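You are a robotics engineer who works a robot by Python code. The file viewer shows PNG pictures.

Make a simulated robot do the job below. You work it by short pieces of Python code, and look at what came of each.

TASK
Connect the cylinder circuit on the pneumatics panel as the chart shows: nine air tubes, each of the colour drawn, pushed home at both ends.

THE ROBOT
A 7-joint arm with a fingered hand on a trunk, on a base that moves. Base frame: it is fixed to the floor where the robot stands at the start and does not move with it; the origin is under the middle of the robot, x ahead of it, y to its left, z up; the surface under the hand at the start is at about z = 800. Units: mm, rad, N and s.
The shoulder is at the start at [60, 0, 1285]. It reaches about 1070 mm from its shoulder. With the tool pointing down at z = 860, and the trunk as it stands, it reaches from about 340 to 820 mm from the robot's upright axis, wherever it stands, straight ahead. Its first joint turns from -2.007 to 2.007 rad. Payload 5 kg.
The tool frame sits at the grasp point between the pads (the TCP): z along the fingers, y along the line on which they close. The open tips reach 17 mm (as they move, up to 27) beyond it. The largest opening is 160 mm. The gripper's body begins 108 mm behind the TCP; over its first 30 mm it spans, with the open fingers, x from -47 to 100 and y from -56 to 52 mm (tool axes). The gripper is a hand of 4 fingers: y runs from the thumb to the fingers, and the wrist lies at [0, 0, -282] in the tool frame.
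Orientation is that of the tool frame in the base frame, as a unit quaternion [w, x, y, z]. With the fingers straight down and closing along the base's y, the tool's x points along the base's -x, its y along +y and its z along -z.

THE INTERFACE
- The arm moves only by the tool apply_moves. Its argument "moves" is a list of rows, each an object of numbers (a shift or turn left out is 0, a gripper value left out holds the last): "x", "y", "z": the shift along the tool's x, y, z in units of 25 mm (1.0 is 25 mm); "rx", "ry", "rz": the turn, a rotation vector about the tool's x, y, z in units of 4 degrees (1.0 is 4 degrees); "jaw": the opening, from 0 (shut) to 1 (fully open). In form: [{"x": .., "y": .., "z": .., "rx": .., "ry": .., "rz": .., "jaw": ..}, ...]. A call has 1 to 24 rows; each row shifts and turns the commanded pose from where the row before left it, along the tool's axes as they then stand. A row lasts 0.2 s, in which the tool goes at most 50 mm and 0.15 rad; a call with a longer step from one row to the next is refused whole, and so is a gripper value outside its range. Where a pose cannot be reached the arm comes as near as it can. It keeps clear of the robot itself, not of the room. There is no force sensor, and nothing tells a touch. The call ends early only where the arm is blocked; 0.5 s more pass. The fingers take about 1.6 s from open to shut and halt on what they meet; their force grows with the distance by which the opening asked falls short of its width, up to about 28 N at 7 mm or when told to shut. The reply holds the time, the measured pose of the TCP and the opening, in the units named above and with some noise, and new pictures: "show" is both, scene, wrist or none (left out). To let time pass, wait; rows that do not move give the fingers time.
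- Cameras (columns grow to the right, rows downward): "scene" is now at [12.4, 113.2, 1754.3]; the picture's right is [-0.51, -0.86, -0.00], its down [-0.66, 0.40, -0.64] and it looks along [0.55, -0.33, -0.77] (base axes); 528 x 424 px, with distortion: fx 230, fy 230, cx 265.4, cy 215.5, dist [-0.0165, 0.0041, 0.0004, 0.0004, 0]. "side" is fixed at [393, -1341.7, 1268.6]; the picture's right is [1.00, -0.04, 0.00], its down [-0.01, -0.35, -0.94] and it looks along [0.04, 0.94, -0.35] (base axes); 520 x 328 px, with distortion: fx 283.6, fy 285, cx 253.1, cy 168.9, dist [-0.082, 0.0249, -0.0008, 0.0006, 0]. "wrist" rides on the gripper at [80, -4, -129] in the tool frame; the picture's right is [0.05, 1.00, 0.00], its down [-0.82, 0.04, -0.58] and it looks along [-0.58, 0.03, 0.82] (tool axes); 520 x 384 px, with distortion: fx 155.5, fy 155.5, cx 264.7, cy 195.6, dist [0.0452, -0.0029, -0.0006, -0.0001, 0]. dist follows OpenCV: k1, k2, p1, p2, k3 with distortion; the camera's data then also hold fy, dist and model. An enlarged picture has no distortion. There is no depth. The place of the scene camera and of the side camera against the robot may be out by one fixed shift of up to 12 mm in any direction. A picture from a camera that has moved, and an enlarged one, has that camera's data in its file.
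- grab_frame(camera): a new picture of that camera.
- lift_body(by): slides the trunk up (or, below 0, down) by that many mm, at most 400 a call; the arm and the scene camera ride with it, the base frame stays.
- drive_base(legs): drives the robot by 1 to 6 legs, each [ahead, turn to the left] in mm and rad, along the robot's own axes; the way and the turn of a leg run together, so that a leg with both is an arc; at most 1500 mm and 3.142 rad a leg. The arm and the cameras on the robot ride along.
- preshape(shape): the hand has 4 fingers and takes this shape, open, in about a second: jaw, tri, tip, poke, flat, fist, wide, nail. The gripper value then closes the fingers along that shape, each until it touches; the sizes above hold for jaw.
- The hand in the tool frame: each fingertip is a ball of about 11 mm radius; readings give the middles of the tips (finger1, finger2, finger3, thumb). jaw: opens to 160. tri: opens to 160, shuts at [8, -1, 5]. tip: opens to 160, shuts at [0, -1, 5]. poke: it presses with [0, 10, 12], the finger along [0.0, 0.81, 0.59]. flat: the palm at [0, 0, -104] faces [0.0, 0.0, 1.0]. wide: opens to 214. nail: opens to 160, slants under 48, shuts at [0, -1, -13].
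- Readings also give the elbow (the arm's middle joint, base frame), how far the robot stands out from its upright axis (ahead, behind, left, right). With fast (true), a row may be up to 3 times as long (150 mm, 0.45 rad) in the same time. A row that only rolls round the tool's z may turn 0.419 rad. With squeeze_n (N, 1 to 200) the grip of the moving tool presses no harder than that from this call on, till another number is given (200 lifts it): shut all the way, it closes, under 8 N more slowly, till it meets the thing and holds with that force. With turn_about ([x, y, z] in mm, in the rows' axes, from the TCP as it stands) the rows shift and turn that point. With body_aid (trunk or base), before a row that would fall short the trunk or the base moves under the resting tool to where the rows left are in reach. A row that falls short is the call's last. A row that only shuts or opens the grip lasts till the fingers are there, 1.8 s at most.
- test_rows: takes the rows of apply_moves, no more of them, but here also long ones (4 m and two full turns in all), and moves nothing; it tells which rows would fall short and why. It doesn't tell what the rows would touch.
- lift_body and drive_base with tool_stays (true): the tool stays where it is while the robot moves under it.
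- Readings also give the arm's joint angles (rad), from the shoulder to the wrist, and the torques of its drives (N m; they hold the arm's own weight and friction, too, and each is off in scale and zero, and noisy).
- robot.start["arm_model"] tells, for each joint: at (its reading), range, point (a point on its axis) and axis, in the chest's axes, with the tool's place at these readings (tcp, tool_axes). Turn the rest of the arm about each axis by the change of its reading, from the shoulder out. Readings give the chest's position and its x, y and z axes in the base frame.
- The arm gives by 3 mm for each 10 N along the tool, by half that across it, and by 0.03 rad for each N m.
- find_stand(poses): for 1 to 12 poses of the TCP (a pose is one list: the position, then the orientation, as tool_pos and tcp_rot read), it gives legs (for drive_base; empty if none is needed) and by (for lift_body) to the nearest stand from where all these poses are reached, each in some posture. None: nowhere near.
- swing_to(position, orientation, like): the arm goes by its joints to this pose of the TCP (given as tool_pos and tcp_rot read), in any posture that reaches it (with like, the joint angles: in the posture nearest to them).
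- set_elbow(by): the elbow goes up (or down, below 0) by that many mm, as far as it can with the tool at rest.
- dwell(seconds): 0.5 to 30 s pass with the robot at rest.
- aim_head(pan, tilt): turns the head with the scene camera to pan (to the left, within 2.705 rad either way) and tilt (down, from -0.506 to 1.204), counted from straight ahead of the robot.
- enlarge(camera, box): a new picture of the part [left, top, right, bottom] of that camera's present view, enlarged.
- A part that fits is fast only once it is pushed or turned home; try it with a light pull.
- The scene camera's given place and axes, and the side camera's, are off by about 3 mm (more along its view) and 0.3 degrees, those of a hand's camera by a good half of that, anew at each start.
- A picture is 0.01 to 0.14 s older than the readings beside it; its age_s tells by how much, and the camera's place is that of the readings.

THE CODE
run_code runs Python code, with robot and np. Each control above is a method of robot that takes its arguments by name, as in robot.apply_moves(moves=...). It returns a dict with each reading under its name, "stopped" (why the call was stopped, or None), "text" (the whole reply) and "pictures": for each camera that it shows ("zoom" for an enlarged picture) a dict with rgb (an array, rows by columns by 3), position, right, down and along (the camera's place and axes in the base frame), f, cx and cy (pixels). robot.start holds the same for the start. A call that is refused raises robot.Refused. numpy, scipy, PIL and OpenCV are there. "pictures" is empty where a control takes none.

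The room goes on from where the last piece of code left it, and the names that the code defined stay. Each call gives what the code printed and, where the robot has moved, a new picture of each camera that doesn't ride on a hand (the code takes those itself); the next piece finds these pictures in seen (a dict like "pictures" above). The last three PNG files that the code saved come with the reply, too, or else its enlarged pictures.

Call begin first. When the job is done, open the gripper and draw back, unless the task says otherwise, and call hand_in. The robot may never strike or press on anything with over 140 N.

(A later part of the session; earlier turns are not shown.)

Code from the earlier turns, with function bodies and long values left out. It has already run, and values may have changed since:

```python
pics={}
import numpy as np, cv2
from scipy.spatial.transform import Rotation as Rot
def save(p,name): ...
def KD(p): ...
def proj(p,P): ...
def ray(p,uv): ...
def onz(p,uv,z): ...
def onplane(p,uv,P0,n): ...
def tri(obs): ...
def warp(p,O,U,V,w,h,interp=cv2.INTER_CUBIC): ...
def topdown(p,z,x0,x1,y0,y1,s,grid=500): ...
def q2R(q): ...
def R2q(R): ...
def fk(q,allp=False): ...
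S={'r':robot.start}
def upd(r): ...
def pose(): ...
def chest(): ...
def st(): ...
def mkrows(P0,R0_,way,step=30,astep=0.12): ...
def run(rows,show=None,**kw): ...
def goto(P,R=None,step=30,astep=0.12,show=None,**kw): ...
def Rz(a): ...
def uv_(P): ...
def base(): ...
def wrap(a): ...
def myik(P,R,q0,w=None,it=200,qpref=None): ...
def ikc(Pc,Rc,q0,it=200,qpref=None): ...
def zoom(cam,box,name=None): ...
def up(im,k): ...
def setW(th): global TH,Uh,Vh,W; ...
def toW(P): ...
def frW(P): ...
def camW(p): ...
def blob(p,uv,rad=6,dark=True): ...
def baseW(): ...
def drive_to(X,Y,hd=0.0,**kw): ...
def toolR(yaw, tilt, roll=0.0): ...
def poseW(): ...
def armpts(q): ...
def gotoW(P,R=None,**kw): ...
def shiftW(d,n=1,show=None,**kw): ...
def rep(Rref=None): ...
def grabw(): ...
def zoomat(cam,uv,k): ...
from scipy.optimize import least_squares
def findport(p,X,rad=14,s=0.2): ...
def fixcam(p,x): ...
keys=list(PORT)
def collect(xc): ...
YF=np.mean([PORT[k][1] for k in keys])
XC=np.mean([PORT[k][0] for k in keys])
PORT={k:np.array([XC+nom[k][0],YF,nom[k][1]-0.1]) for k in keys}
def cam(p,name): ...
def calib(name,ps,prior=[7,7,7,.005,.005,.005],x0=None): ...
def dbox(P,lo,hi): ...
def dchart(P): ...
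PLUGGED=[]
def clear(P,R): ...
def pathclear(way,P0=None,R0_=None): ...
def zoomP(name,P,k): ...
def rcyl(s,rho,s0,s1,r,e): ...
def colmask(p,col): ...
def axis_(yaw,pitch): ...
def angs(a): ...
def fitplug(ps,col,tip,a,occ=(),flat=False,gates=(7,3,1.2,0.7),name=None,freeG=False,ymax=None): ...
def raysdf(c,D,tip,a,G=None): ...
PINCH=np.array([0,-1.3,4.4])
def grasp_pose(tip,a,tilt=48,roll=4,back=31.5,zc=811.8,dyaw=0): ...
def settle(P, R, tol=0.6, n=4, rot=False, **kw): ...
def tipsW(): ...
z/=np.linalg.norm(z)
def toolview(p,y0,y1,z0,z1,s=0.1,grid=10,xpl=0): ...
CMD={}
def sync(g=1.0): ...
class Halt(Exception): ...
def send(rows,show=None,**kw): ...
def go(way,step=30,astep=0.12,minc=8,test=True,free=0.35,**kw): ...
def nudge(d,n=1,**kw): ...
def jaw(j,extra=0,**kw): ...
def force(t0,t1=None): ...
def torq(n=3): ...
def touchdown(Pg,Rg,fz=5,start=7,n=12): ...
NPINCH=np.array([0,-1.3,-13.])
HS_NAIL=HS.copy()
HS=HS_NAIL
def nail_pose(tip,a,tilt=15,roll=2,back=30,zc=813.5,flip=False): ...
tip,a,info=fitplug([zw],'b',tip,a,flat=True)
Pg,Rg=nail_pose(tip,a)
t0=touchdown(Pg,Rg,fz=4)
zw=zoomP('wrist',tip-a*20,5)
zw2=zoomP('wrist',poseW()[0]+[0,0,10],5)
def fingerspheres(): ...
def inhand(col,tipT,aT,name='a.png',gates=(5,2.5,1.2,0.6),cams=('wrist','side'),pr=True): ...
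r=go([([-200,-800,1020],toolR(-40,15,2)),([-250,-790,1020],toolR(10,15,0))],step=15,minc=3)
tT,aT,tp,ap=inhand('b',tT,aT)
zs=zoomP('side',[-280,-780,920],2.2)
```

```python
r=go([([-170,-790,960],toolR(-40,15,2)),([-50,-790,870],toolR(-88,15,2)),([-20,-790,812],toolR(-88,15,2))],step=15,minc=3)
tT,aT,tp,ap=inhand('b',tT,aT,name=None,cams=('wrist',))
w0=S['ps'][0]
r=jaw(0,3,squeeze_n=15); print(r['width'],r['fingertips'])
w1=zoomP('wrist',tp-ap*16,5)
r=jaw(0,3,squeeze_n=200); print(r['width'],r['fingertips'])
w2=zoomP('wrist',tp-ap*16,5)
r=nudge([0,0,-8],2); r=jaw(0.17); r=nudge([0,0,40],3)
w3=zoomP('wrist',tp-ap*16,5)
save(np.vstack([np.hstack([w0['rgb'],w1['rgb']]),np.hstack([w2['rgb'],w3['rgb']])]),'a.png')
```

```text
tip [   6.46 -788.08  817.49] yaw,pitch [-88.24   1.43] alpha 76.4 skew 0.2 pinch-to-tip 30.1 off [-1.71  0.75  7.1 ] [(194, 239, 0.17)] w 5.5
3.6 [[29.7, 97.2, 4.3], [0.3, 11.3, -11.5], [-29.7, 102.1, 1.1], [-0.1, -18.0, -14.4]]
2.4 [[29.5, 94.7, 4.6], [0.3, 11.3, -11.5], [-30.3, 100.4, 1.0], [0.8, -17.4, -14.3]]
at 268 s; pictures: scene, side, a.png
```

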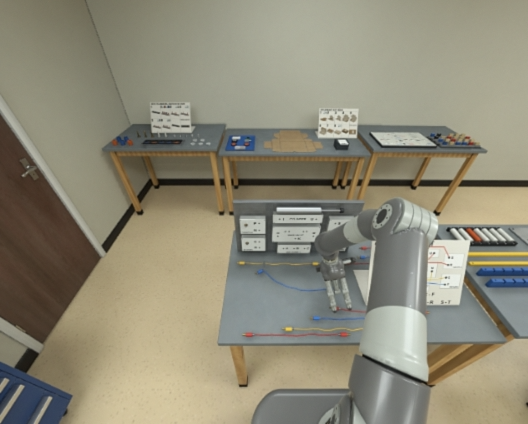

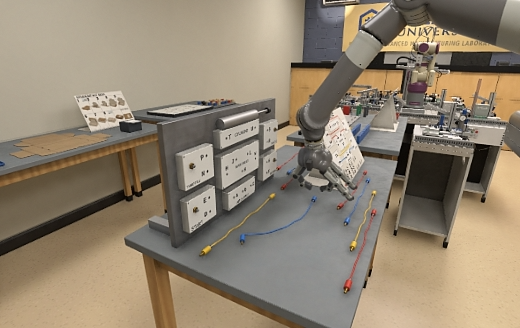

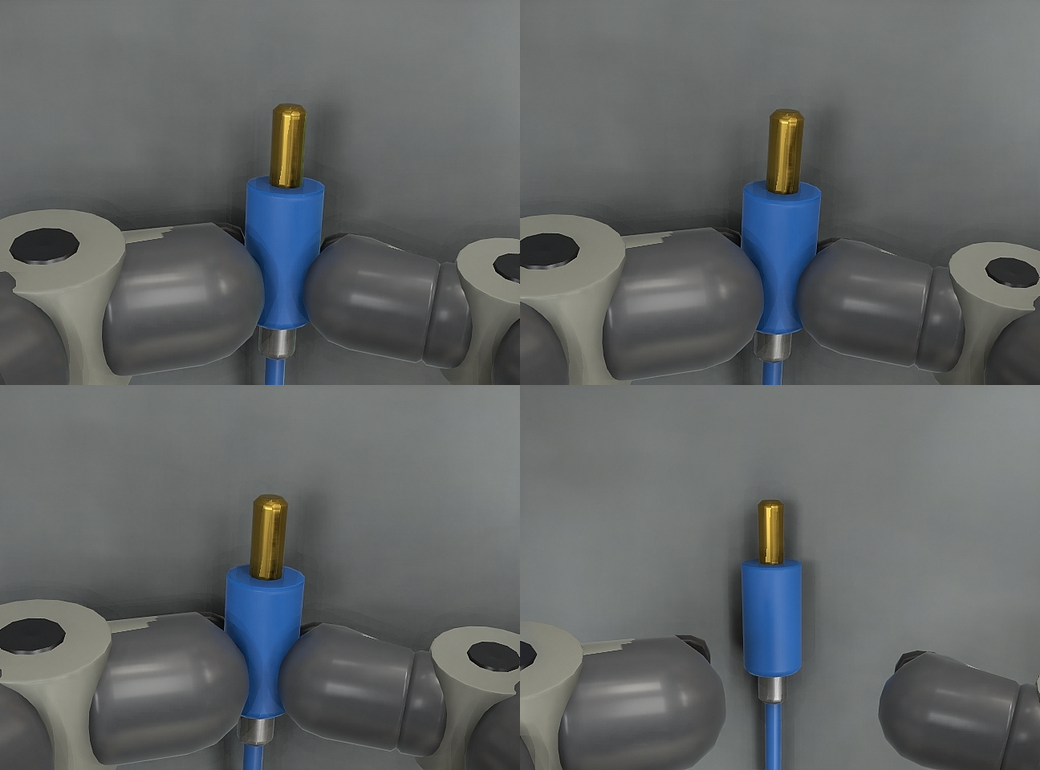

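```python
def locate(col,tip,a,name=None,k=5,gates=(7,3,1.2,0.6)):
    zw=zoomP('wrist',tip-a*20,k); S['zw']=zw
    tip,a,info=fitplug([zw],col,tip,a,flat=True,name=name,gates=gates); print('located',tip,round(np.degrees(angs(a)[0]),1),info); return tip,a
def pick(col,tip,a,tilt,roll,back,zc,sq=5,flip=False,fz=4,lift=32,minc=3,hover=30,op=0.16):
    Pg,Rg=nail_pose(tip,a,tilt,roll,back,zc,flip)
    go([(Pg+[0,0,hover],Rg)],minc=minc)
    if abs(S['r']['width']-op*160)>3: jaw(op)
    tip,a=locate(col,tip,a)
    Pg,Rg=nail_pose(tip,a,tilt,roll,back,zc,flip)
    t0=touchdown(Pg,Rg,fz=fz,start=5)
    r=jaw(0,2,squeeze_n=sq); print('closed',r['width'],r['fingertips'],tipsW()[1:,2],force(t0))
    S['w0']=zoomP('wrist',tip-a*20,5)
    P,R=poseW(); tT=R.T@(tip-P); aT=R.T@a
    if lift: r=nudge([0,0,lift],int(lift/8)); print('lifted',r['width'],r['fingertips'])
    return tT,aT
tip,a=locate('b',np.array([6,-788,807.]),axis_(np.radians(-88),0))
tT,aT=pick('b',tip,a,15,2,30,812.5,lift=16)
go([([-40,-715,815],toolR(-90,15,2))],step=15,minc=3); nudge([0,0,-12],2); P,R=poseW(); tip=P+R@tT; tip[2]=807; a=axis_(np.radians(-90),0)
jaw(0.16); nudge([0,0,45],3)
tT,aT=pick('b',tip,a,45,6.5,34,815.5)
tT,aT,tp,ap=inhand('b',tT,aT,name='a.png')
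save(up(S['w0'],2),'b.png')
```

```text
located [   5.52 -785.74  807.  ] -84.9 [(230, 267, 0.12)]
located [   7.52 -787.31  807.01] -84.9 [(199, 239, 0.11)]
touch -2.4 [0.76 0.62 1.39] [813.96 811.81 815.5 ] [1.55 0.23 7.12]
closed 9.6 [[29.6, 110.5, -3.6], [-0.3, 12.1, -13.3], [-29.9, 121.2, -12.5], [-0.7, -19.9, -15.2]] [812.91 809.46 813.2 ] [-0.22 -1.03  7.55]
lifted 7.2 [[29.6, 103.8, -0.1], [0.3, 11.8, -12.0], [-29.2, 106.5, -2.0], [0.4, -18.4, -13.9]]
located [ -12.21 -709.55  806.26] -81.2 [(233, 268, 0.18)]
touch -1.2 [-1.47  0.57  0.45] [816.31 809.73 812.7 ] [0.96 1.35 4.87]
closed 5.4 [[29.7, 104.5, 0.4], [-0.3, 11.0, -11.3], [-30.1, 121.7, -12.4], [0.2, -18.7, -14.1]] [815.61 809.34 814.23] [-1.22 -1.7   6.1 ]
lifted 5.4 [[29.7, 108.6, -3.0], [-0.3, 11.0, -11.3], [-30.3, 108.3, -3.3], [0.2, -18.7, -14.1]]
tip [  -9.38 -711.07  835.96] yaw,pitch [-81.01  -1.75] alpha 43.3 skew -0.4 pinch-to-tip 36.9 off [-6.25  0.14  5.88] [(229, 288, 0.19), (43, 314, 0.28)] w 5.4
at 292 s; pictures: scene, side, a.png, b.png
```

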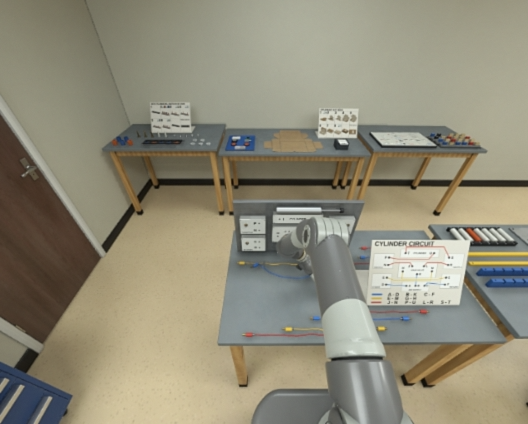

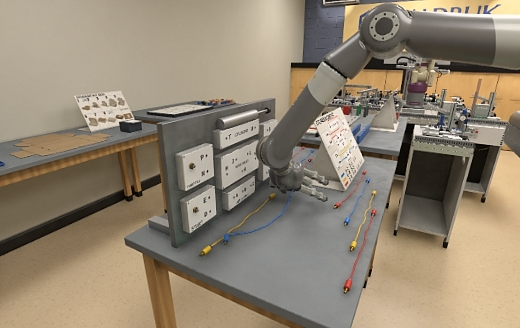

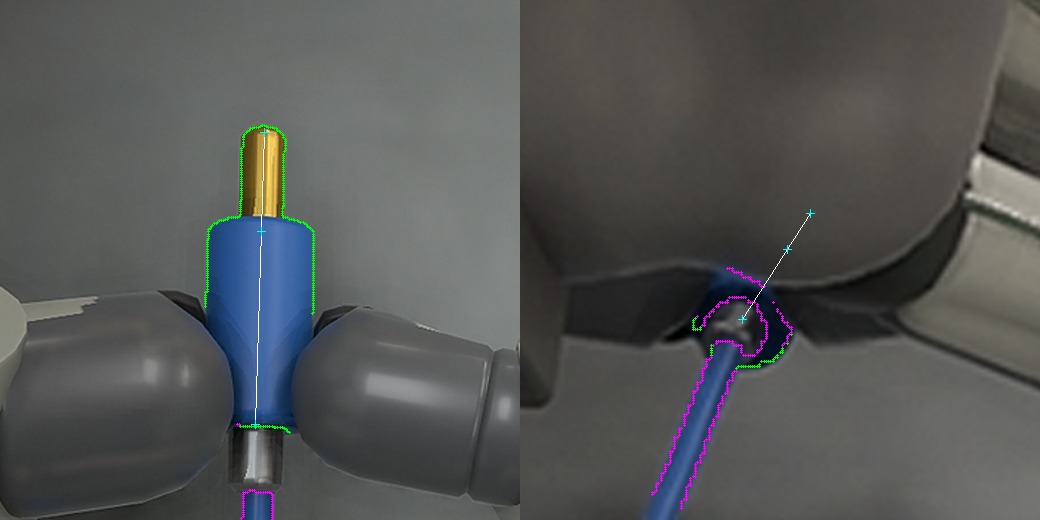

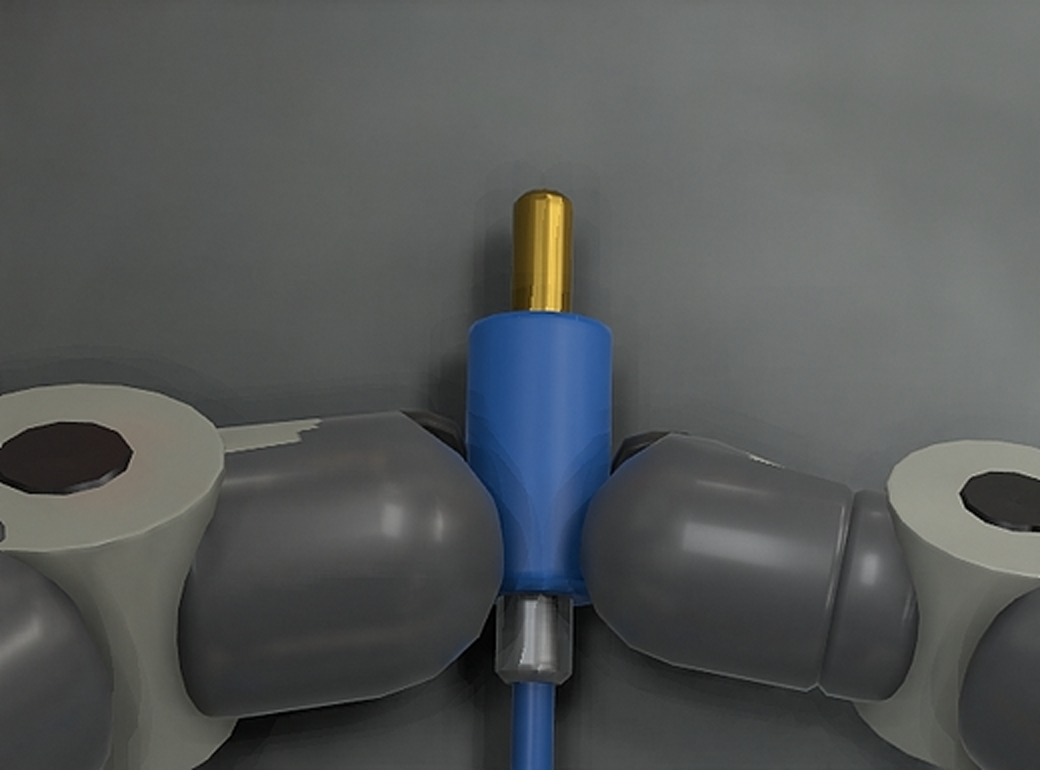

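```python
def frontview(p,Y,x0,x1,z0,z1,s,grid=20):
    w=int((x1-x0)/s);h=int((z1-z0)/s)
    im=warp(p,[XC+x0,Y,z1],[s,0,0],[0,0,-s],w,h)
    if grid:
        for x in range(int(np.ceil(x0/grid))*grid,x1,grid): u=int((x-x0)/s);cv2.line(im,(u,0),(u,h),(0,200,0) if x%100 else (255,0,0),1);cv2.putText(im,str(x),(u+2,12),0,0.35,(255,255,0),1)
        for z in range(int(np.ceil(z0/grid))*grid,z1,grid): v=int((z1-z)/s);cv2.line(im,(0,v),(w,v),(0,200,0) if z%100 else (255,0,0),1);cv2.putText(im,str(z),(2,v-2),0,0.35,(255,255,0),1)
    return im
pp=cam(pics['panel1'],'scene')
save(frontview(pp,YF,-310,310,800,1150,0.45),'a.png')
z0=cam(z[0],'side') if isinstance(z,list) else None
sp=cam(pics['sp1'],'side')
print(onplane(sp,(279/2,255/2),np.array([XC-275,0,0]),np.array([1.,0,0])),onplane(sp,(312/2,264/2),np.array([XC-275,0,0]),np.array([1.,0,0])))
print(onplane(sp,(189/2,111/2),np.array([XC-300,0,0]),np.array([1.,0,0])),onplane(sp,(213/2,116/2),np.array([XC-300,0,0]),np.array([1.,0,0])))
print(tri([(sp,(490/2,116/2)),(pp,(364/2,265/2))]))
```

```text
[-458.23 -568.12 1061.09] [-458.23 -590.92 1059.78]
[-483.23 -542.41 1138.52] [-483.23 -558.89 1137.66]
(array([-282.07, -576.59, 1104.93]), [array([-0.6, -0.7]), array([0.3, 0.9])])
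at 292 s; pictures: a.png
```

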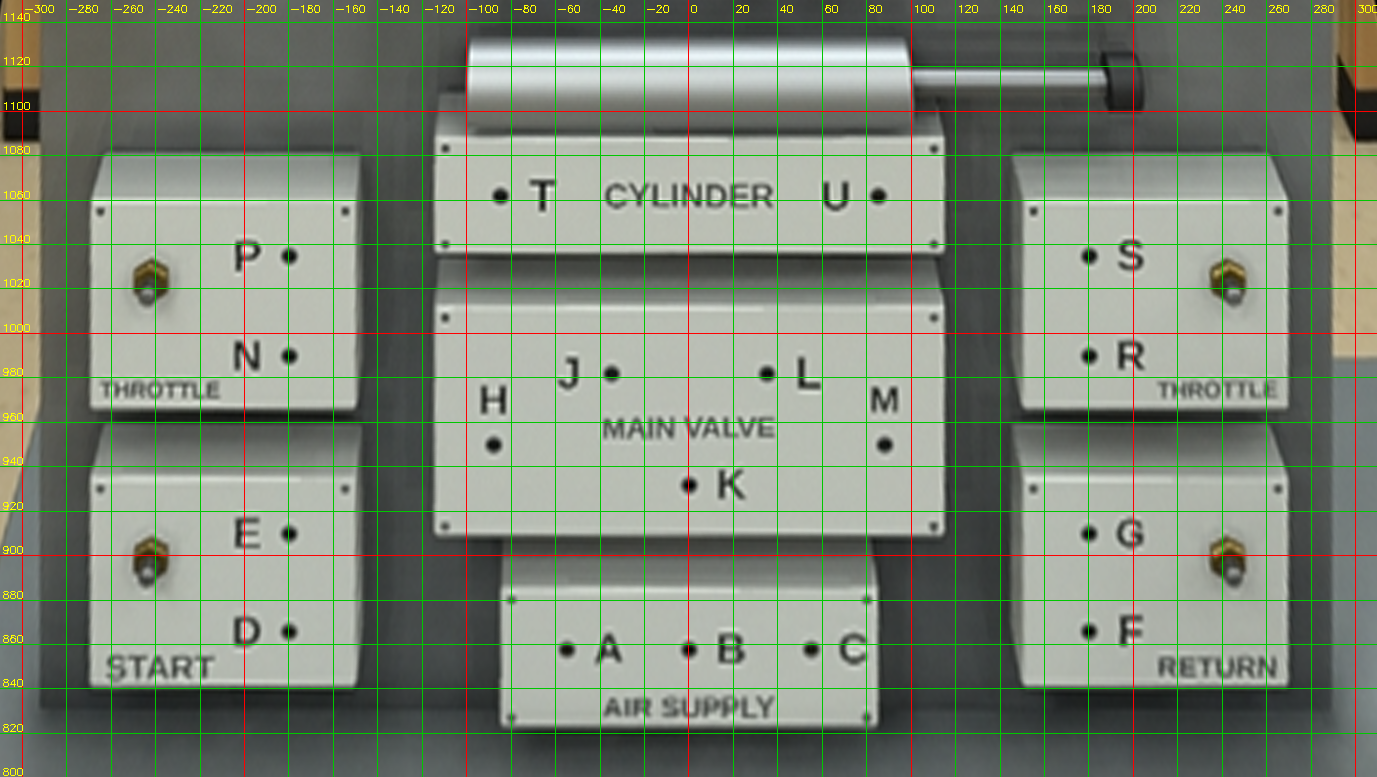

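```python
BOX=[(-270,-150,840,935),(-270,-150,965,1060),(150,270,840,935),(150,270,965,1060),(-115,115,908,1012),(-115,115,1035,1089),(-85,85,822,885)]
def dpanel(C):
    d=[dbox(C,[XC+b[0],YF,b[2]],[XC+b[1],-540,b[3]]) for b in BOX]
    d.append(dbox(C,[XC-301,YF+24,800],[XC+301,-540,1139]))
    d.append(dbox(C,[XC-101,YF-7,1090],[XC+101,-540,1122])); d.append(dbox(C,[XC+100,YF-3,1092],[XC+205,-540,1118]))
    return np.min(d,axis=0)
def offfinger(curl,sx):
    J=np.array([[36,-108],[80,-62],[109,-33],[124,-15]])*(1-curl)+np.array([[36,-108],[76,-59],[100,-26],[109,-3]])*curl
    out=[]
    for i in range(3):
        for t in np.linspace(0,1,4)[1:]:
            p=J[i]*(1-t)+J[i+1]*t; out.append((sx,p[0],p[1],11.5 if i==2 else 12.5))
    for i in (1,2):
        for dx in (-7,7): out.append((sx+dx,J[i][0],J[i][1],10))
    return out
CORE=[(sx,sy,zz,r) for sx in (-20,20) for sy in (-25,22) for zz,r in ((-135,32),(-160,30))]+[(82,-4,-129,24),(60,-4,-160,15),(-52,-5,-135,16),(0,0,-200,42),(0,0,-240,50),(0,0,-282,62)]
NAILF=[(0,-17,-14,13),(0,-30,-17,13),(0,-42,-21,16),(0,-52,-36,15),(0,-62,-52,19),(0,-52,-80,17),(0,-40,-108,17),(0,14,-12,11),(0,27,-15,11),(0,40,-19,13.5),(0,50,-35,12),(0,60,-50,15),(0,48,-80,14)]
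TIPF=[(0,-21,3.5,13),(0,-34,-17,16),(0,-47,-35,15),(0,-58,-52,19),(0,-50,-80,17),(0,-40,-108,17),(0,16,6,11),(0,26,-3,11),(0,36,-11,13.5),(0,49,-50,15),(0,44,-80,14)]
def setHS(shape='nail',curl=0):
    global HS
    HS=np.array((NAILF if shape=='nail' else TIPF)+offfinger(curl,30)+offfinger(curl,-30)+CORE,float)
def clear(P,R):
    C=P+HS[:,:3]@R.T; r=HS[:,3]
    out={}
    out['table']=C[:,2]-800-r
    out['panel']=dpanel(C)-r
    out['nuts']=np.min([dbox(C,[XC+sx-9,YF-18,z-9],[XC+sx+9,YF,z+9]) for sx in (-242,242) for z in (900,1025)],axis=0)-r
    out['chart']=dchart(C)-r if (C[:,0]+r).max()>40 else np.array([99.])
    if PLUGGED: out['plugs']=np.min([dbox(C,PORT[k]+[-7,-36,-7],PORT[k]+[7,0,7]) for k in PLUGGED],axis=0)-r
    return {k:(round(float(v.min()),1),int(v.argmin())) for k,v in out.items()}
def insR(aT,roll,yaw=0,pitch=0):
    # tool orientation that points the plug (tool axis aT) into the panel
    al=np.degrees(np.arctan2(aT[0],aT[2])); R=toolR(0,90-al,0); v=R@aT
    R=Rot.align_vectors([[0,1,0]],[v])[0].as_matrix()@R
    return Rz(np.radians(yaw))@Rot.from_rotvec([np.radians(pitch),0,0]).as_matrix()@Rot.from_rotvec([0,-np.radians(roll),0]).as_matrix()@R
def rollscan(k,tT,aT,yaw=-1.5,rolls=range(-30,71,2),depth=13.7):
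    out=[]
    for ro in rolls:
        R=insR(aT,ro,yaw); P=PORT[k]+[0,depth,0]-R@tT; v=[]
        for cu in (0,1):
            setHS('nail',cu); c=clear(P,R); v.append(min(x[0] for x in c.values()))
        out.append((ro,v[0],v[1]))
    setHS('nail',0); return np.array(out)
order='ADCFBKEMGHJNLRPUST'; PLUGGED=[]
for k in order:
    o=rollscan(k,tT,aT); sc=np.minimum(o[:,1],4)+0.5*np.minimum(o[:,2],4)-0.03*np.abs(o[:,0]-5)
    i=np.argsort(-sc)[:4]; print(k,[tuple(o[j]) for j in i].__repr__().replace('np.float64',''),'| at0',o[15]); PLUGGED.append(k)
PLUGGED=[]
```

```text
A [((4.0), (1.1), (-7.4)), ((6.0), (-1.8), (-3.6)), ((2.0), (0.7), (-11.2)), ((8.0), (-3.4), (-3.6))] | at0 [  0.   -2.1 -12.5]
D [((52.0), (3.3), (-1.3)), ((54.0), (3.6), (-2.8)), ((0.0), (1.7), (-7.0)), ((50.0), (-0.2), (-1.2))] | at0 [ 0.   1.7 -7. ]
C [((32.0), (5.2), (-0.2)), ((30.0), (3.8), (0.0)), ((34.0), (4.5), (-0.5)), ((36.0), (4.7), (-1.8))] | at0 [  0.   -3.3 -12.5]
F [((2.0), (7.0), (3.9)), ((0.0), (7.5), (5.0)), ((-2.0), (8.2), (6.2)), ((-4.0), (8.9), (7.2))] | at0 [0.  7.5 5. ]
B [((-2.0), (-5.3), (-5.3)), ((-4.0), (-5.8), (-5.8)), ((-6.0), (-6.5), (-6.5)), ((0.0), (-6.7), (-6.7))] | at0 [ 0.  -6.7 -6.7]
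K [((-30.0), (3.4), (-5.0)), ((-28.0), (3.0), (-6.9)), ((-26.0), (2.5), (-8.2)), ((-12.0), (4.2), (-12.5))] | at0 [  0.    1.2 -12.5]
E [((52.0), (3.0), (-1.3)), ((54.0), (3.6), (-2.8)), ((-20.0), (2.2), (-2.5)), ((50.0), (2.1), (-1.2))] | at0 [  0.   -3.3 -12.5]
M [((-14.0), (4.1), (-0.4)), ((-12.0), (1.5), (-1.2)), ((56.0), (2.7), (-3.1)), ((-16.0), (2.2), (-4.4))] | at0 [  0.   -3.3 -12.5]
G [((2.0), (6.1), (5.7)), ((0.0), (7.1), (6.3)), ((-2.0), (7.1), (6.9)), ((-4.0), (6.1), (6.1))] | at0 [0.  7.1 6.3]
H [((20.0), (1.6), (-12.9)), ((28.0), (-4.1), (-1.5)), ((22.0), (0.1), (-10.4)), ((26.0), (-3.8), (-4.0))] | at0 [  0.   -3.3 -12.5]
J [((6.0), (0.2), (-6.6)), ((4.0), (1.7), (-10.4)), ((8.0), (-2.4), (-2.9)), ((10.0), (-3.5), (-4.1))] | at0 [  0.   -3.1 -12.5]
N [((52.0), (10.4), (4.6)), ((54.0), (10.4), (8.4)), ((56.0), (10.4), (9.7)), ((58.0), (10.4), (9.6))] | at0 [  0.    1.2 -10. ]
L [((-30.0), (2.8), (2.3)), ((-28.0), (3.2), (0.2)), ((-26.0), (1.0), (-2.6)), ((8.0), (-3.4), (-2.2))] | at0 [ 0.  -3.3 -6.5]
R [((2.0), (7.5), (3.9)), ((0.0), (8.1), (5.0)), ((-2.0), (8.8), (6.2)), ((-4.0), (9.6), (7.2))] | at0 [0.  8.1 5. ]
P [((54.0), (4.1), (4.1)), ((56.0), (5.2), (5.2)), ((58.0), (6.4), (6.4)), ((60.0), (7.6), (7.6))] | at0 [  0.   -3.3 -12.5]
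U [((28.0), (8.6), (5.0)), ((30.0), (8.3), (8.0)), ((32.0), (8.0), (8.0)), ((34.0), (7.8), (7.8))] | at0 [ 0.  -4.5 -9.6]
S [((6.0), (6.8), (6.8)), ((4.0), (7.7), (7.4)), ((8.0), (5.9), (5.9)), ((2.0), (8.6), (6.5))] | at0 [0.  8.2 6.3]
T [((30.0), (8.1), (4.0)), ((32.0), (7.9), (6.9)), ((34.0), (6.7), (6.7)), ((36.0), (5.5), (5.5))] | at0 [  0.  -10.3 -12.5]
at 292 s; pictures: none, as the robot has not moved
```

```python
for k in 'BKCFAD':
    o=rollscan(k,tT,aT,rolls=range(-30,61,3)); print(k,' '.join('%d:%.0f/%.0f'%tuple(x) for x in o)); PLUGGED.append(k)
PLUGGED=[]
setHS('nail',1)
Ri=insR(aT,0,-1.5); Pi=PORT['B']-Ri@tT
way=[([-30,-760,900],toolR(-70,45,4)),([-100,-760,900],toolR(-30,45,2)),(Pi+[0,-70,15],Ri),(Pi+[0,-35,0],Ri)]
print(pathclear(way,CMD['P'],CMD['R']))
r=go(way,step=15,astep=0.08,minc=5); st()
tT,aT,tp,ap=inhand('b',tT,aT,name='a.png')
zs=zoomP('side',[-220,-700,880],2.5); save(up(zs,2),'b.png')
```

```text
B -30:-26/-26 -27:-21/-22 -24:-15/-17 -21:-10/-12 -18:-4/-7 -15:3/-2 -12:9/4 -9:10/9 -6:10/10 -3:7/5 0:6/2 3:3/1 6:-0/-0 9:-3/-5 12:-4/-7 15:-4/-13 18:-4/-13 21:-4/-13 24:-4/-13 27:-4/-13 30:-4/-13 33:-4/-13 36:-4/-13 39:-5/-14 42:-5/-14 45:-5/-14 48:-5/-14 51:-5/-14 54:-5/-14 57:-6/-14 60:-6/-14
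K -30:3/-5 -27:3/-7 -24:3/-12 -21:4/-12 -18:4/-12 -15:4/-12 -12:4/-12 -9:4/-12 -6:3/-12 -3:2/-12 0:1/-12 3:-0/-13 6:-2/-13 9:-3/-13 12:-4/-13 15:-4/-13 18:-4/-13 21:-4/-13 24:-4/-13 27:-2/-13 30:1/-13 33:-1/-12 36:-4/-8 39:-5/-4 42:-5/-1 45:-5/-4 48:-5/-6 51:-5/-9 54:-5/-12 57:-6/-14 60:-6/-14
C -30:-26/-26 -27:-21/-22 -24:-15/-17 -21:-10/-12 -18:-4/-12 -15:-3/-12 -12:-3/-12 -9:-3/-12 -6:-3/-12 -3:-5/-12 0:-7/-12 3:-9/-13 6:-10/-13 9:-12/-13 12:-12/-13 15:-12/-13 18:-13/-13 21:-13/-13 24:-13/-13 27:-13/-13 30:-13/-13 33:-13/-13 36:-11/-11 39:-8/-8 42:-6/-8 45:-3/-10 48:-5/-14 51:-5/-14 54:-5/-14 57:-6/-14 60:-6/-14
F -30:-18/-18 -27:-13/-14 -24:-7/-9 -21:-2/-4 -18:4/1 -15:10/6 -12:10/10 -9:10/9 -6:10/8 -3:8/7 0:8/5 3:7/3 6:6/2 9:6/0 12:7/-2 15:7/-4 18:6/-7 21:5/-8 24:6/-11 27:6/-10 30:0/-5 33:-3/-1 36:-4/0 39:-5/-2 42:-5/-5 45:-5/-7 48:-5/-10 51:-5/-13 54:-5/-14 57:-6/-14 60:-6/-14
A -30:-26/-26 -27:-21/-22 -24:-15/-17 -21:-12/-17 -18:-11/-18 -15:-8/-16 -12:-7/-13 -9:-7/-12 -6:-6/-12 -3:-5/-12 0:-4/-12 3:-2/-9 6:-2/-7 9:-4/-9 12:-7/-10 15:-8/-13 18:-7/-13 21:-7/-13 24:-4/-13 27:-4/-13 30:-4/-13 33:-4/-13 36:-4/-13 39:-5/-14 42:-5/-14 45:-5/-14 48:-5/-14 51:-5/-14 54:-5/-14 57:-6/-14 60:-6/-14
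D -30:-18/-18 -27:-13/-14 -24:-14/-12 -21:-17/-12 -18:-15/-12 -15:-12/-12 -12:-6/-12 -9:-3/-12 -6:-3/-12 -3:-1/-12 0:2/-7 3:-2/-3 6:-3/-7 9:-4/-10 12:-4/-13 15:-4/-13 18:-4/-13 21:-4/-13 24:-4/-13 27:-4/-13 30:-4/-13 33:-4/-13 36:-4/-13 39:-5/-14 42:-5/-12 45:-5/-8 48:-3/-2 51:2/-1 54:4/-3 57:-0/-7 60:-4/-9
{'table': (26.3, 34), 'panel': (42.4, 21), 'nuts': (115.3, 21), 'chart': (99.0, 0)}
{'time': 298.3, 'tool_pos': [448.9, -502.2, 857.6], 'tcp_rot': [-0.381, 0.269, 0.877, 0.116], 'width': 5.0, 'joint angles': [0.173, 1.134, 0.232, 1.766, 0.37, -0.675, 1.393], 'robot x, y, heading': [1100.2, -909.7, 2.568], 'chest position': [1100.4, -912.3, 1282.9], 'elbow': [772.0, -636.6, 1412.0]}
tip [-186.26 -620.75  859.4 ] yaw,pitch [-1.22  4.71] alpha 47.8 skew -0.5 pinch-to-tip 36.1 off [-6.78 -1.97  7.45] [(176, 232, 0.14), (49, 96, 0.19)] w 5.0
at 298 s; pictures: scene, side, a.png, b.png
```

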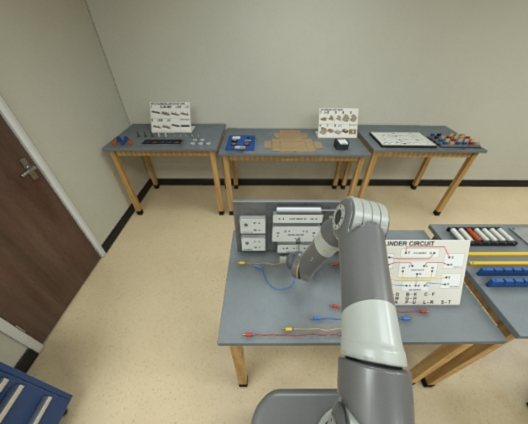

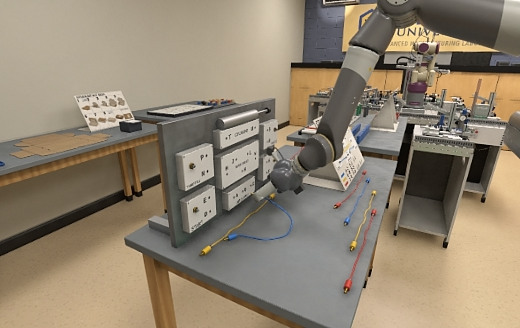

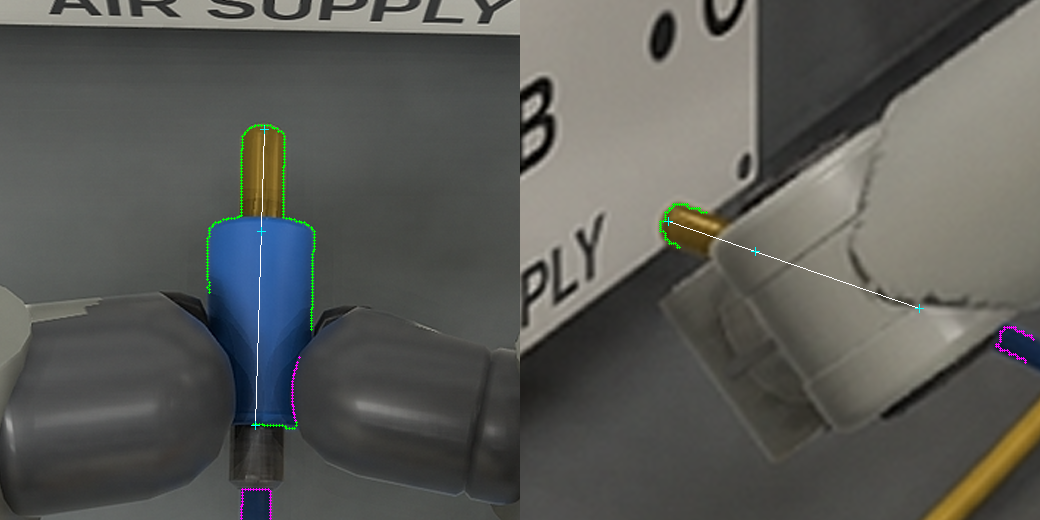

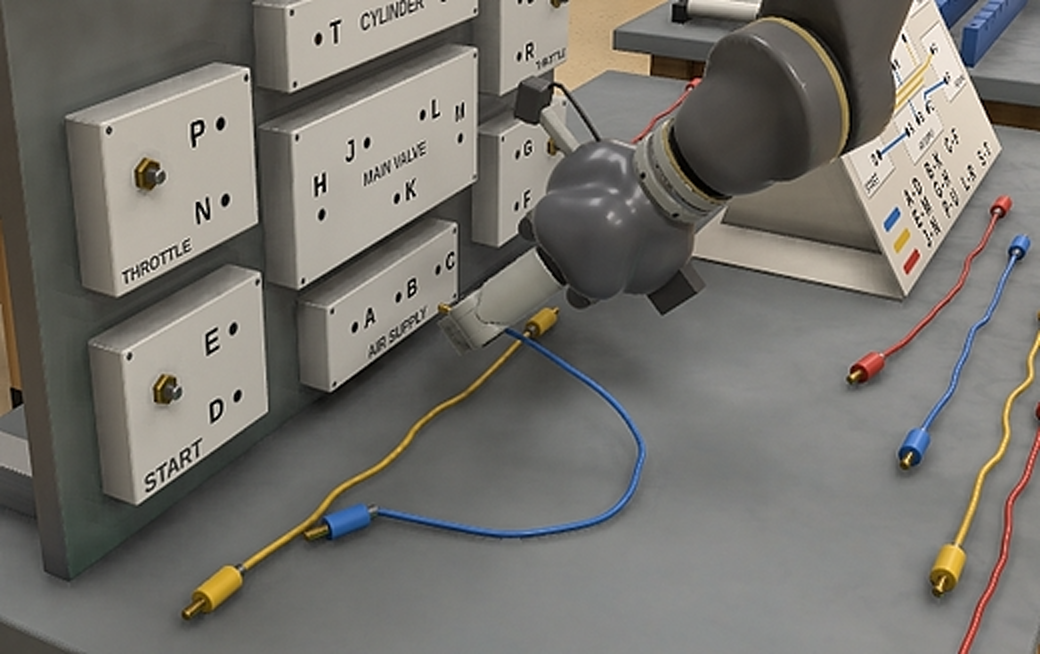

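```python
def measure(col,k,tT,aT,name='a.png',gates=(3,1.2,0.6),kw=4.5,pr=True):
    P,R=poseW(); tip=P+R@tT; a=R@aT
    mid=tip-a*12
    zw=zoomP('wrist',mid,kw); zs=zoomP('side',mid,6); sh=None
    f=findport(zw,PORT[k],rad=9) if tip[1]<YF-1.5 else None
    if f is not None:
        c,d=ray(zw,f[0]); e=PORT[k]-c; e=e-d*(e@d)
        if np.linalg.norm(e)<3: zw=dict(zw); zw['position']=zw['position']+e; sh=e
    S['ps']=[zw,zs]
    tip,a,info=fitplug([zw,zs],col,tip,a,occ=fingerspheres(),gates=gates,name=name)
    tT=R.T@(tip-P-(0 if sh is None else sh)); aT=R.T@a
    if pr: print('tip-port',tip-PORT[k],'yaw,pitch',np.degrees(angs(a)),'al %.1f'%np.degrees(np.arctan2(aT[0],aT[2])),'tT',tT,'camfix',sh,info,'dcmd',P-CMD['P'])
    return tT,aT,tip,a,(np.zeros(3) if sh is None else sh)
r=jaw(0,2,squeeze_n=10); print(r['width'],r['fingertips'])
Ri=insR(aT,-3,-1); Pi=PORT['B']-Ri@tT
r=go([(Pi+[0,-14,0],Ri)],step=8,astep=0.04,minc=3,test=False)
tT,aT,tp,ap,sh=measure('b','B',tT,aT)
Ri=insR(aT,-3,-1); Pi=PORT['B']-Ri@tT-sh
r=go([(Pi+[0,-4,0],Ri)],step=5,astep=0.04,minc=0,test=False)
tT,aT,tp,ap,sh=measure('b','B',tT,aT,name='b.png')
```

```text
4.0 [[30.3, 105.9, 0.3], [-0.3, 11.0, -11.3], [-29.8, 104.9, -1.1], [0.5, -17.6, -14.0]]
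tip-port [ -0.13 -13.28  -1.37] yaw,pitch [-0.9   0.53] al 48.3 tT [19.17 -4.66 20.97] camfix [-0.07  0.1   0.05] [(126, 263, 0.09), (9, 97, 0.31)] dcmd [ 0.71 -0.24  0.47]
Traceback (most recent call last):
  File "code42", line 11, in measure
    tip,a,info=fitplug([zw,zs],col,tip,a,occ=fingerspheres(),gates=gates,name=name)
               ~~~~~~~^^^^^^^^^^^^^^^^^^^^^^^^^^^^^^^^^^^^^^^^^^^^^^^^^^^^^^^^^^^^^
  File "code25", line 53, in fitplug
    s=least_squares(res,x[:n],loss='soft_l1',f_scale=max(g/5,0.15),x_scale=[1,1,1,.04,.04,1,1,1,1][:n],diff_step=None,max_nfev=40); x[:n]=s.x
  File "code25", line 48, in res
    a_=axis_(*y[3:5]); out=[raysdf(c,D[k],y[:3],a_,G_(y)) for (p,c,D,pts),k in zip(data,sel)]
                            ~~~~~~^^^^^^^^^^^^^^^^^^^^^^^
  File "code26", line 6, in raysdf
    da=D@a; ext=min(26,8+21*np.abs(da).max()); T=np.linspace(-ext,ext,int(ext*3)|1)[None]
                            ~~~~~~~~~~~~~~^^
ValueError: zero-size array to reduction operation maximum which has no identity
at 304 s; pictures: scene, side, a.png
```

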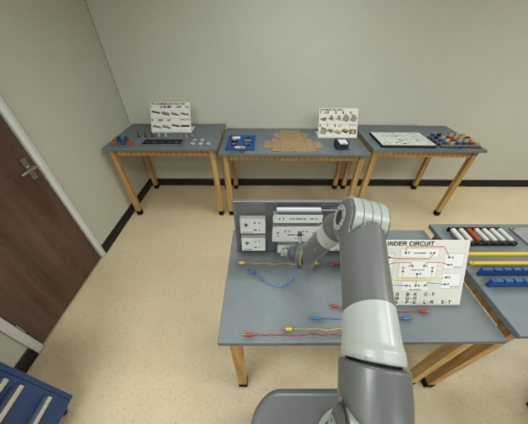

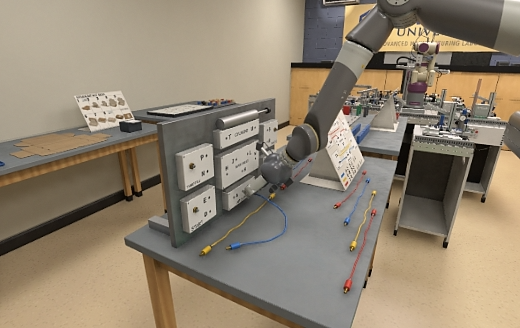

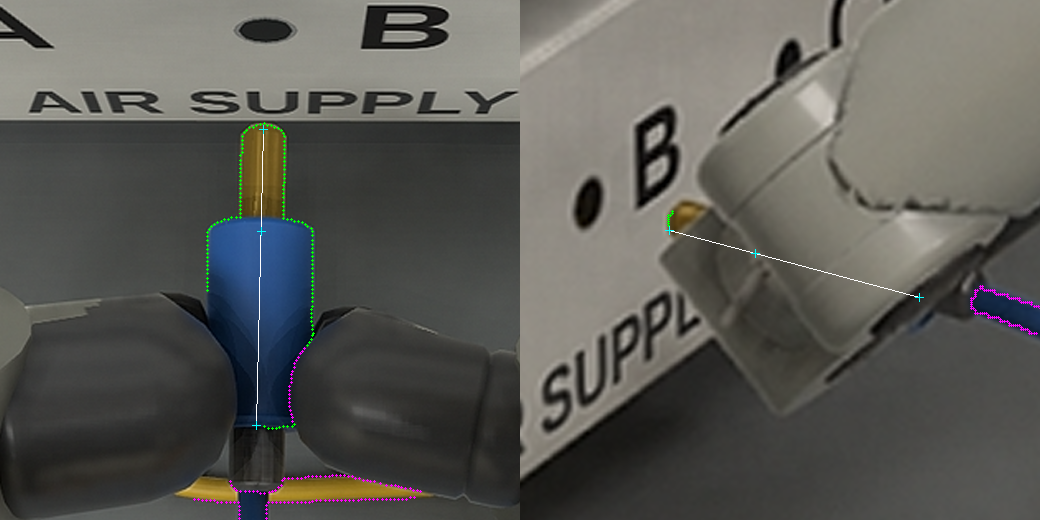

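```python
_raysdf=raysdf
def raysdf(c,D,tip,a,G=None):
    return _raysdf(c,D,tip,a,G) if len(D) else np.zeros(0)
def wristfix(pr=False):
    ps=[cam(zoom('wrist',b),'wrist') for b in ([60,20,280,183],[240,20,460,183])]
    ob=[]
    for p in ps:
        for k in keys:
            if k in PLUGGED: continue
            d=PORT[k]-p['position']
            if np.linalg.norm(d)>330 or d[1]/np.linalg.norm(d)<0.2: continue
            f=findport(p,PORT[k],rad=9)
            if f is not None and 6.3<f[2]<8.2: ob.append((p,k,f[0]))
    if not ob: return np.zeros(6),0
    def res(x): return np.r_[np.concatenate([(proj(fixcam(p,x),PORT[k])-uv)/0.15 for p,k,uv in ob]),x/[.7,.7,.7,.001,.001,.001]]
    s=least_squares(res,np.zeros(6),loss='cauchy',f_scale=2,x_scale=[1,1,1,.003,.003,.003])
    if pr: print('wristfix',''.join(o[1] for o in ob),s.x[:3],np.degrees(s.x[3:]),'res',np.abs(s.fun[:-6]).max()*0.15)
    return s.x,len(ob)
def truepose(x,p):
    # tool pose corrected by the camera correction x of wrist picture p
    P,R=poseW(); q=fixcam(p,x); M0=np.array([p['right'],p['down'],p['along']]); M1=np.array([q['right'],q['down'],q['along']])
    dR=M1.T@M0; return q['position']+dR@(P-p['position']),dR@R,q
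def measure(col,tT,aT,name='a.png',gates=(4,2,1,0.5),side=True,pr=True,k=None):
    x,n=wristfix(pr)
    P,R=poseW(); mid=P+R@(tT-aT*14)
    zw=zoomP('wrist',mid,4.5); P,R,zw=truepose(x,zw)
    ps=[zw]+([zoomP('side',mid,6)] if side else []); S['ps']=ps; S['true']=(P,R)
    tip,a,info=fitplug(ps,col,P+R@tT,R@aT,occ=fingerspheres(),gates=gates,name=name)
    tT=R.T@(tip-P); aT=R.T@a
    if pr: print('tip',tip-(PORT[k] if k else 0),'yaw,pitch',np.degrees(angs(a)),'al %.1f skew %.1f'%(np.degrees(np.arctan2(aT[0],aT[2])),np.degrees(np.arcsin(aT[1]))),'tT',tT,info,'true-cmd',P-CMD['P'],'w',S['r']['width'])
    return tT,aT
tT=np.array([20,-4.6,20.3])
Rm_=insR(aT,8,22); Pm_=PORT['B']+[0,-45,15]-Rm_@tT
print(pathclear([(Pi+[0,-50,10],Ri),(Pm_,Rm_)],CMD['P'],CMD['R']))
Pm_=Pm_+[0,-15,0]
r=go([(Pi+[0,-60,10],Ri),(Pm_,Rm_)],step=10,astep=0.06,minc=0,test=False)
tT,aT=measure('b',tT,aT)
```

```text
{'table': (28.0, 34), 'panel': (1.3, 21), 'nuts': (102.3, 34), 'chart': (99.0, 0)}
wristfix AKBC [0.29 0.03 0.08] [ 0.03 -0.07 -0.04] res 0.13691712152984792
tip [-183.6  -647.32  876.47] yaw,pitch [22.    3.32] al 51.6 skew -0.2 tT [22.86 -4.87 16.14] [(101, 256, 0.14), (202, 316, 0.22)] true-cmd [ 0.36 -0.37 -0.88] w 3.7
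at 312 s; pictures: scene, side, a.png
```

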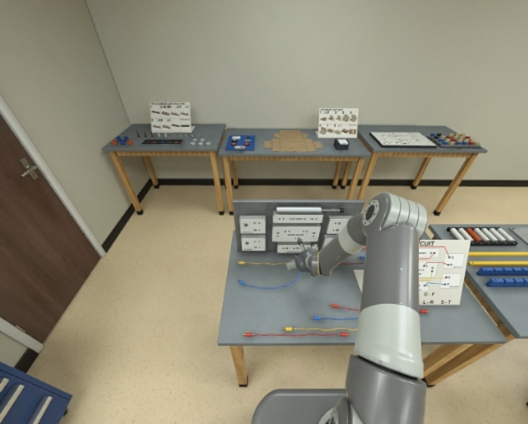

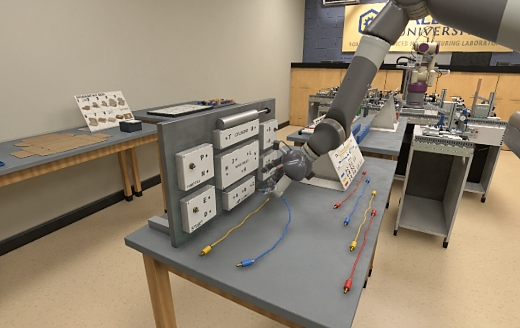

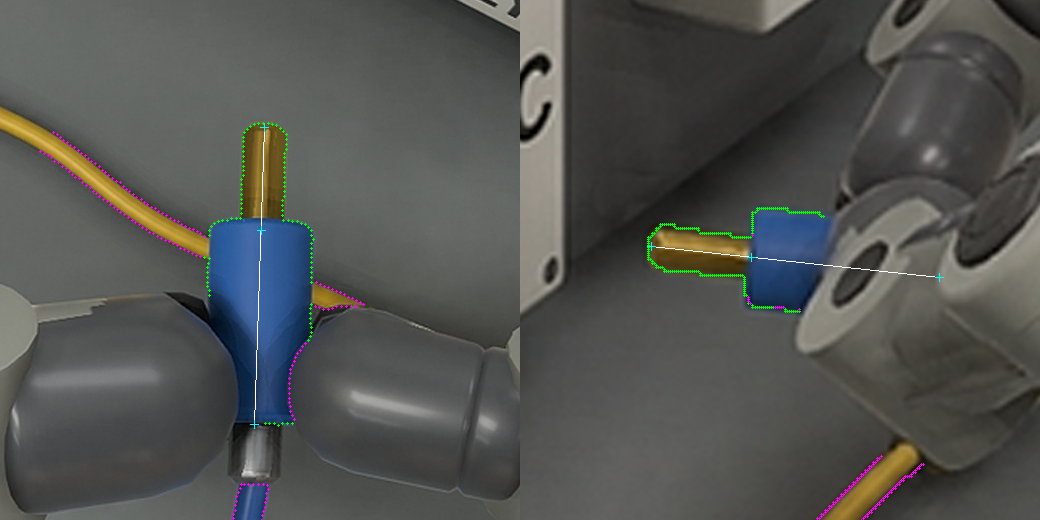

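```python
r=upd(robot.dwell(seconds=3)); tT,aT=measure('b',tT,aT,name=None)
r=jaw(0,3,squeeze_n=200); print(r['width'],r['fingertips']); tT,aT=measure('b',tT,aT,name=None)
r=upd(robot.dwell(seconds=3)); tT,aT=measure('b',tT,aT)
```

```text
wristfix AKBC [ 0.41  0.01 -0.02] [ 0.04 -0.05 -0.05] res 0.16114460733535907
tip [-183.52 -647.32  876.47] yaw,pitch [22.13  3.66] al 52.0 skew -0.4 tT [22.63 -4.91 16.22] [(87, 227, 0.13), (205, 271, 0.21)] true-cmd [ 0.37 -0.27 -0.67] w 3.7
2.7 [[30.2, 96.0, 3.6], [-0.3, 11.0, -11.3], [-29.9, 96.2, 3.9], [0.5, -17.6, -14.0]]
wristfix AKBC [ 0.42  0.02 -0.02] [ 0.04 -0.05 -0.05] res 0.16086783004357133
tip [-183.66 -647.18  876.22] yaw,pitch [22.08  3.11] al 51.4 skew -0.4 tT [22.6  -5.04 16.52] [(86, 226, 0.14), (212, 277, 0.21)] true-cmd [ 0.38 -0.27 -0.67] w 2.7
wristfix AKBC [0.39 0.05 0.08] [ 0.03 -0.05 -0.04] res 0.15366602938058807
tip [-183.66 -647.19  876.24] yaw,pitch [22.05  2.99] al 51.3 skew -0.4 tT [22.67 -5.02 16.43] [(86, 227, 0.14), (212, 278, 0.2)] true-cmd [ 0.38 -0.27 -0.76] w 2.7
at 319 s; pictures: scene, side, a.png
```

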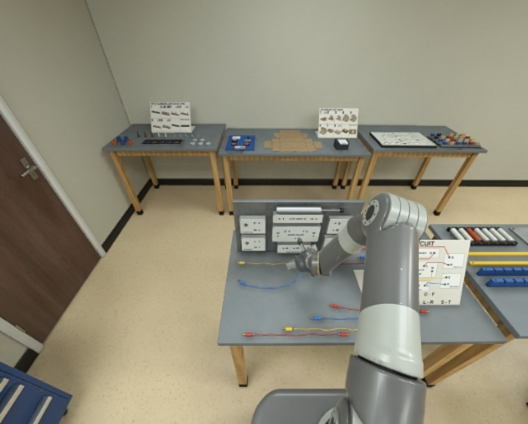

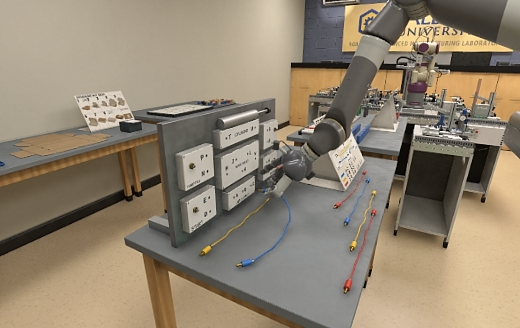

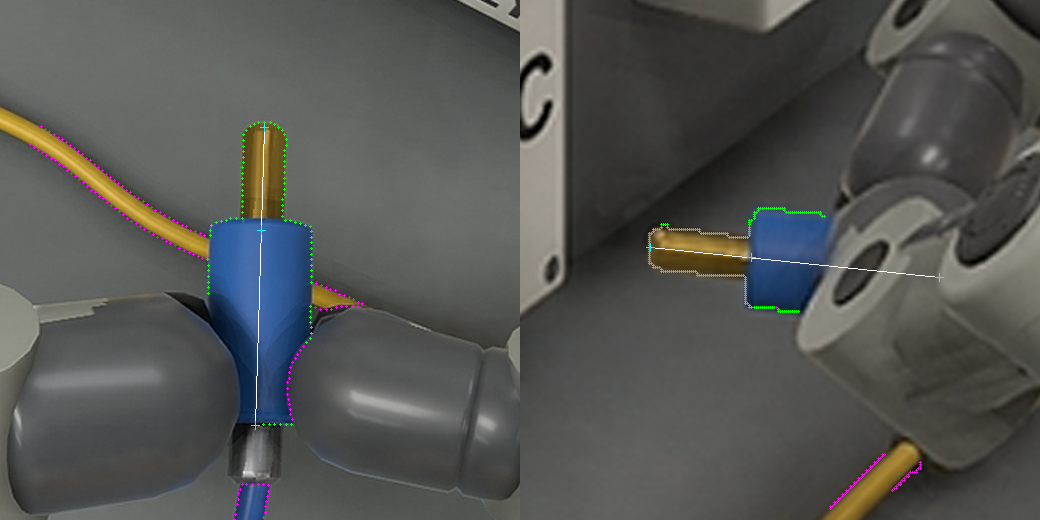

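```python
def offfinger(curl,sx):
    T=np.array([[[36,-108],[80,-62],[109,-33],[124,-15]],[[36,-108],[76,-59],[100,-26],[109,-3]],[[36,-108],[72,-56],[91,-21],[96,4]]],float)
    J=T[0]+(T[1]-T[0])*curl if curl<=1 else T[1]+(T[2]-T[1])*(curl-1)
    out=[]
    for i in range(3):
        for t in np.linspace(0,1,4)[1:]:
            p=J[i]*(1-t)+J[i+1]*t; out.append((sx,p[0],p[1],11.5 if i==2 else 12.5))
    for i in (1,2):
        for dx in (-7,7): out.append((sx+dx,J[i][0],J[i][1],10))
    return out
def rollscan(k,tT,aT,yaw=-1.5,rolls=range(-30,61,3),depth=13.7,shape='nail'):
    out=[]
    for ro in rolls:
        R=insR(aT,ro,yaw); P=PORT[k]+[0,depth,0]-R@tT; v=[]
        for cu in (0,1,2):
            setHS(shape,cu); c=clear(P,R); v.append(min(x[0] for x in c.values()))
        out.append((ro,*v))
    setHS(shape,0); print(k,' '.join('%d:%.0f/%.0f/%.0f'%tuple(x) for x in out)); return np.array(out)
o=rollscan('B',tT,aT,rolls=range(-15,13,3))
setHS('nail',0)
Ri=insR(aT,-1,-1.5); Pi=PORT['B']-Ri@tT
r=go([(Pi+[0,-50,10],Ri),(Pi+[0,-16,0],Ri)],step=10,astep=0.06,minc=0,test=False)
r=go([(Pi+[0,-4,0],Ri)],step=6,minc=0,test=False)
def check(col,k,tT,aT,name='a.png',pr=True):
    x,n=wristfix()
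    P,R=poseW(); mid=P+R@(tT-aT*10)
    zw=zoomP('wrist',mid,4.5); P,R,zw=truepose(x,zw); zs=zoomP('side',mid,6); S['ps']=[zw,zs]; S['true']=(P,R)
    tip=P+R@tT; a=R@aT; ims=[]
    for p in (zw,zs):
        uv=proj(p,tip-a*16); sc=p['f']/np.linalg.norm(tip-p['position']); h=36*sc; K=260/h
        M=np.array([[K,0,260-K*uv[0]],[0,K,260-K*uv[1]]]); im=cv2.warpAffine(np.ascontiguousarray(p['rgb']),M,(520,520),flags=cv2.INTER_CUBIC)
        tf=lambda X:tuple(int(round(v)) for v in M@np.r_[proj(p,X),1])
        v=tip-p['position']; e=np.cross(a,v); e/=np.linalg.norm(e)
        for sg in (1,-1):
            cv2.line(im,tf(tip-a*1+sg*e*3),tf(tip-a*13.7+sg*e*3),(0,255,0),1); cv2.line(im,tf(tip-a*13.7+sg*e*7),tf(tip-a*39.7+sg*e*7),(0,255,0),1)
        for s_ in (0,47.7): cv2.drawMarker(im,tf(tip-a*s_),(0,255,255),cv2.MARKER_CROSS,9,1)
        cv2.drawMarker(im,tf(PORT[k]),(255,0,0),cv2.MARKER_TILTED_CROSS,9,1)
        ims.append(im)
    S['fitim']=np.hstack(ims)
    if name: save(S['fitim'],name)
    if pr: print('tip-port',tip-PORT[k],'yaw,pitch',np.degrees(angs(a)),'true-cmd',P-CMD['P'],'n',n,'w',S['r']['width'])
    return tip-PORT[k]
e=check('b','B',tT,aT)
```

```text
B -15:5/-0/-2 -12:7/5/3 -9:8/8/4 -6:7/7/3 -3:3/4/2 0:0/-0/1 3:-0/-4/-3 6:-2/-5/-7 9:-3/-6/-8 12:-5/-9/-9
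tip-port [ 0.77 -3.95 -1.45] yaw,pitch [-1.44  0.15] true-cmd [ 0.6   0.43 -1.1 ] n 6 w 1.5
at 323 s; pictures: scene, side, a.png
```

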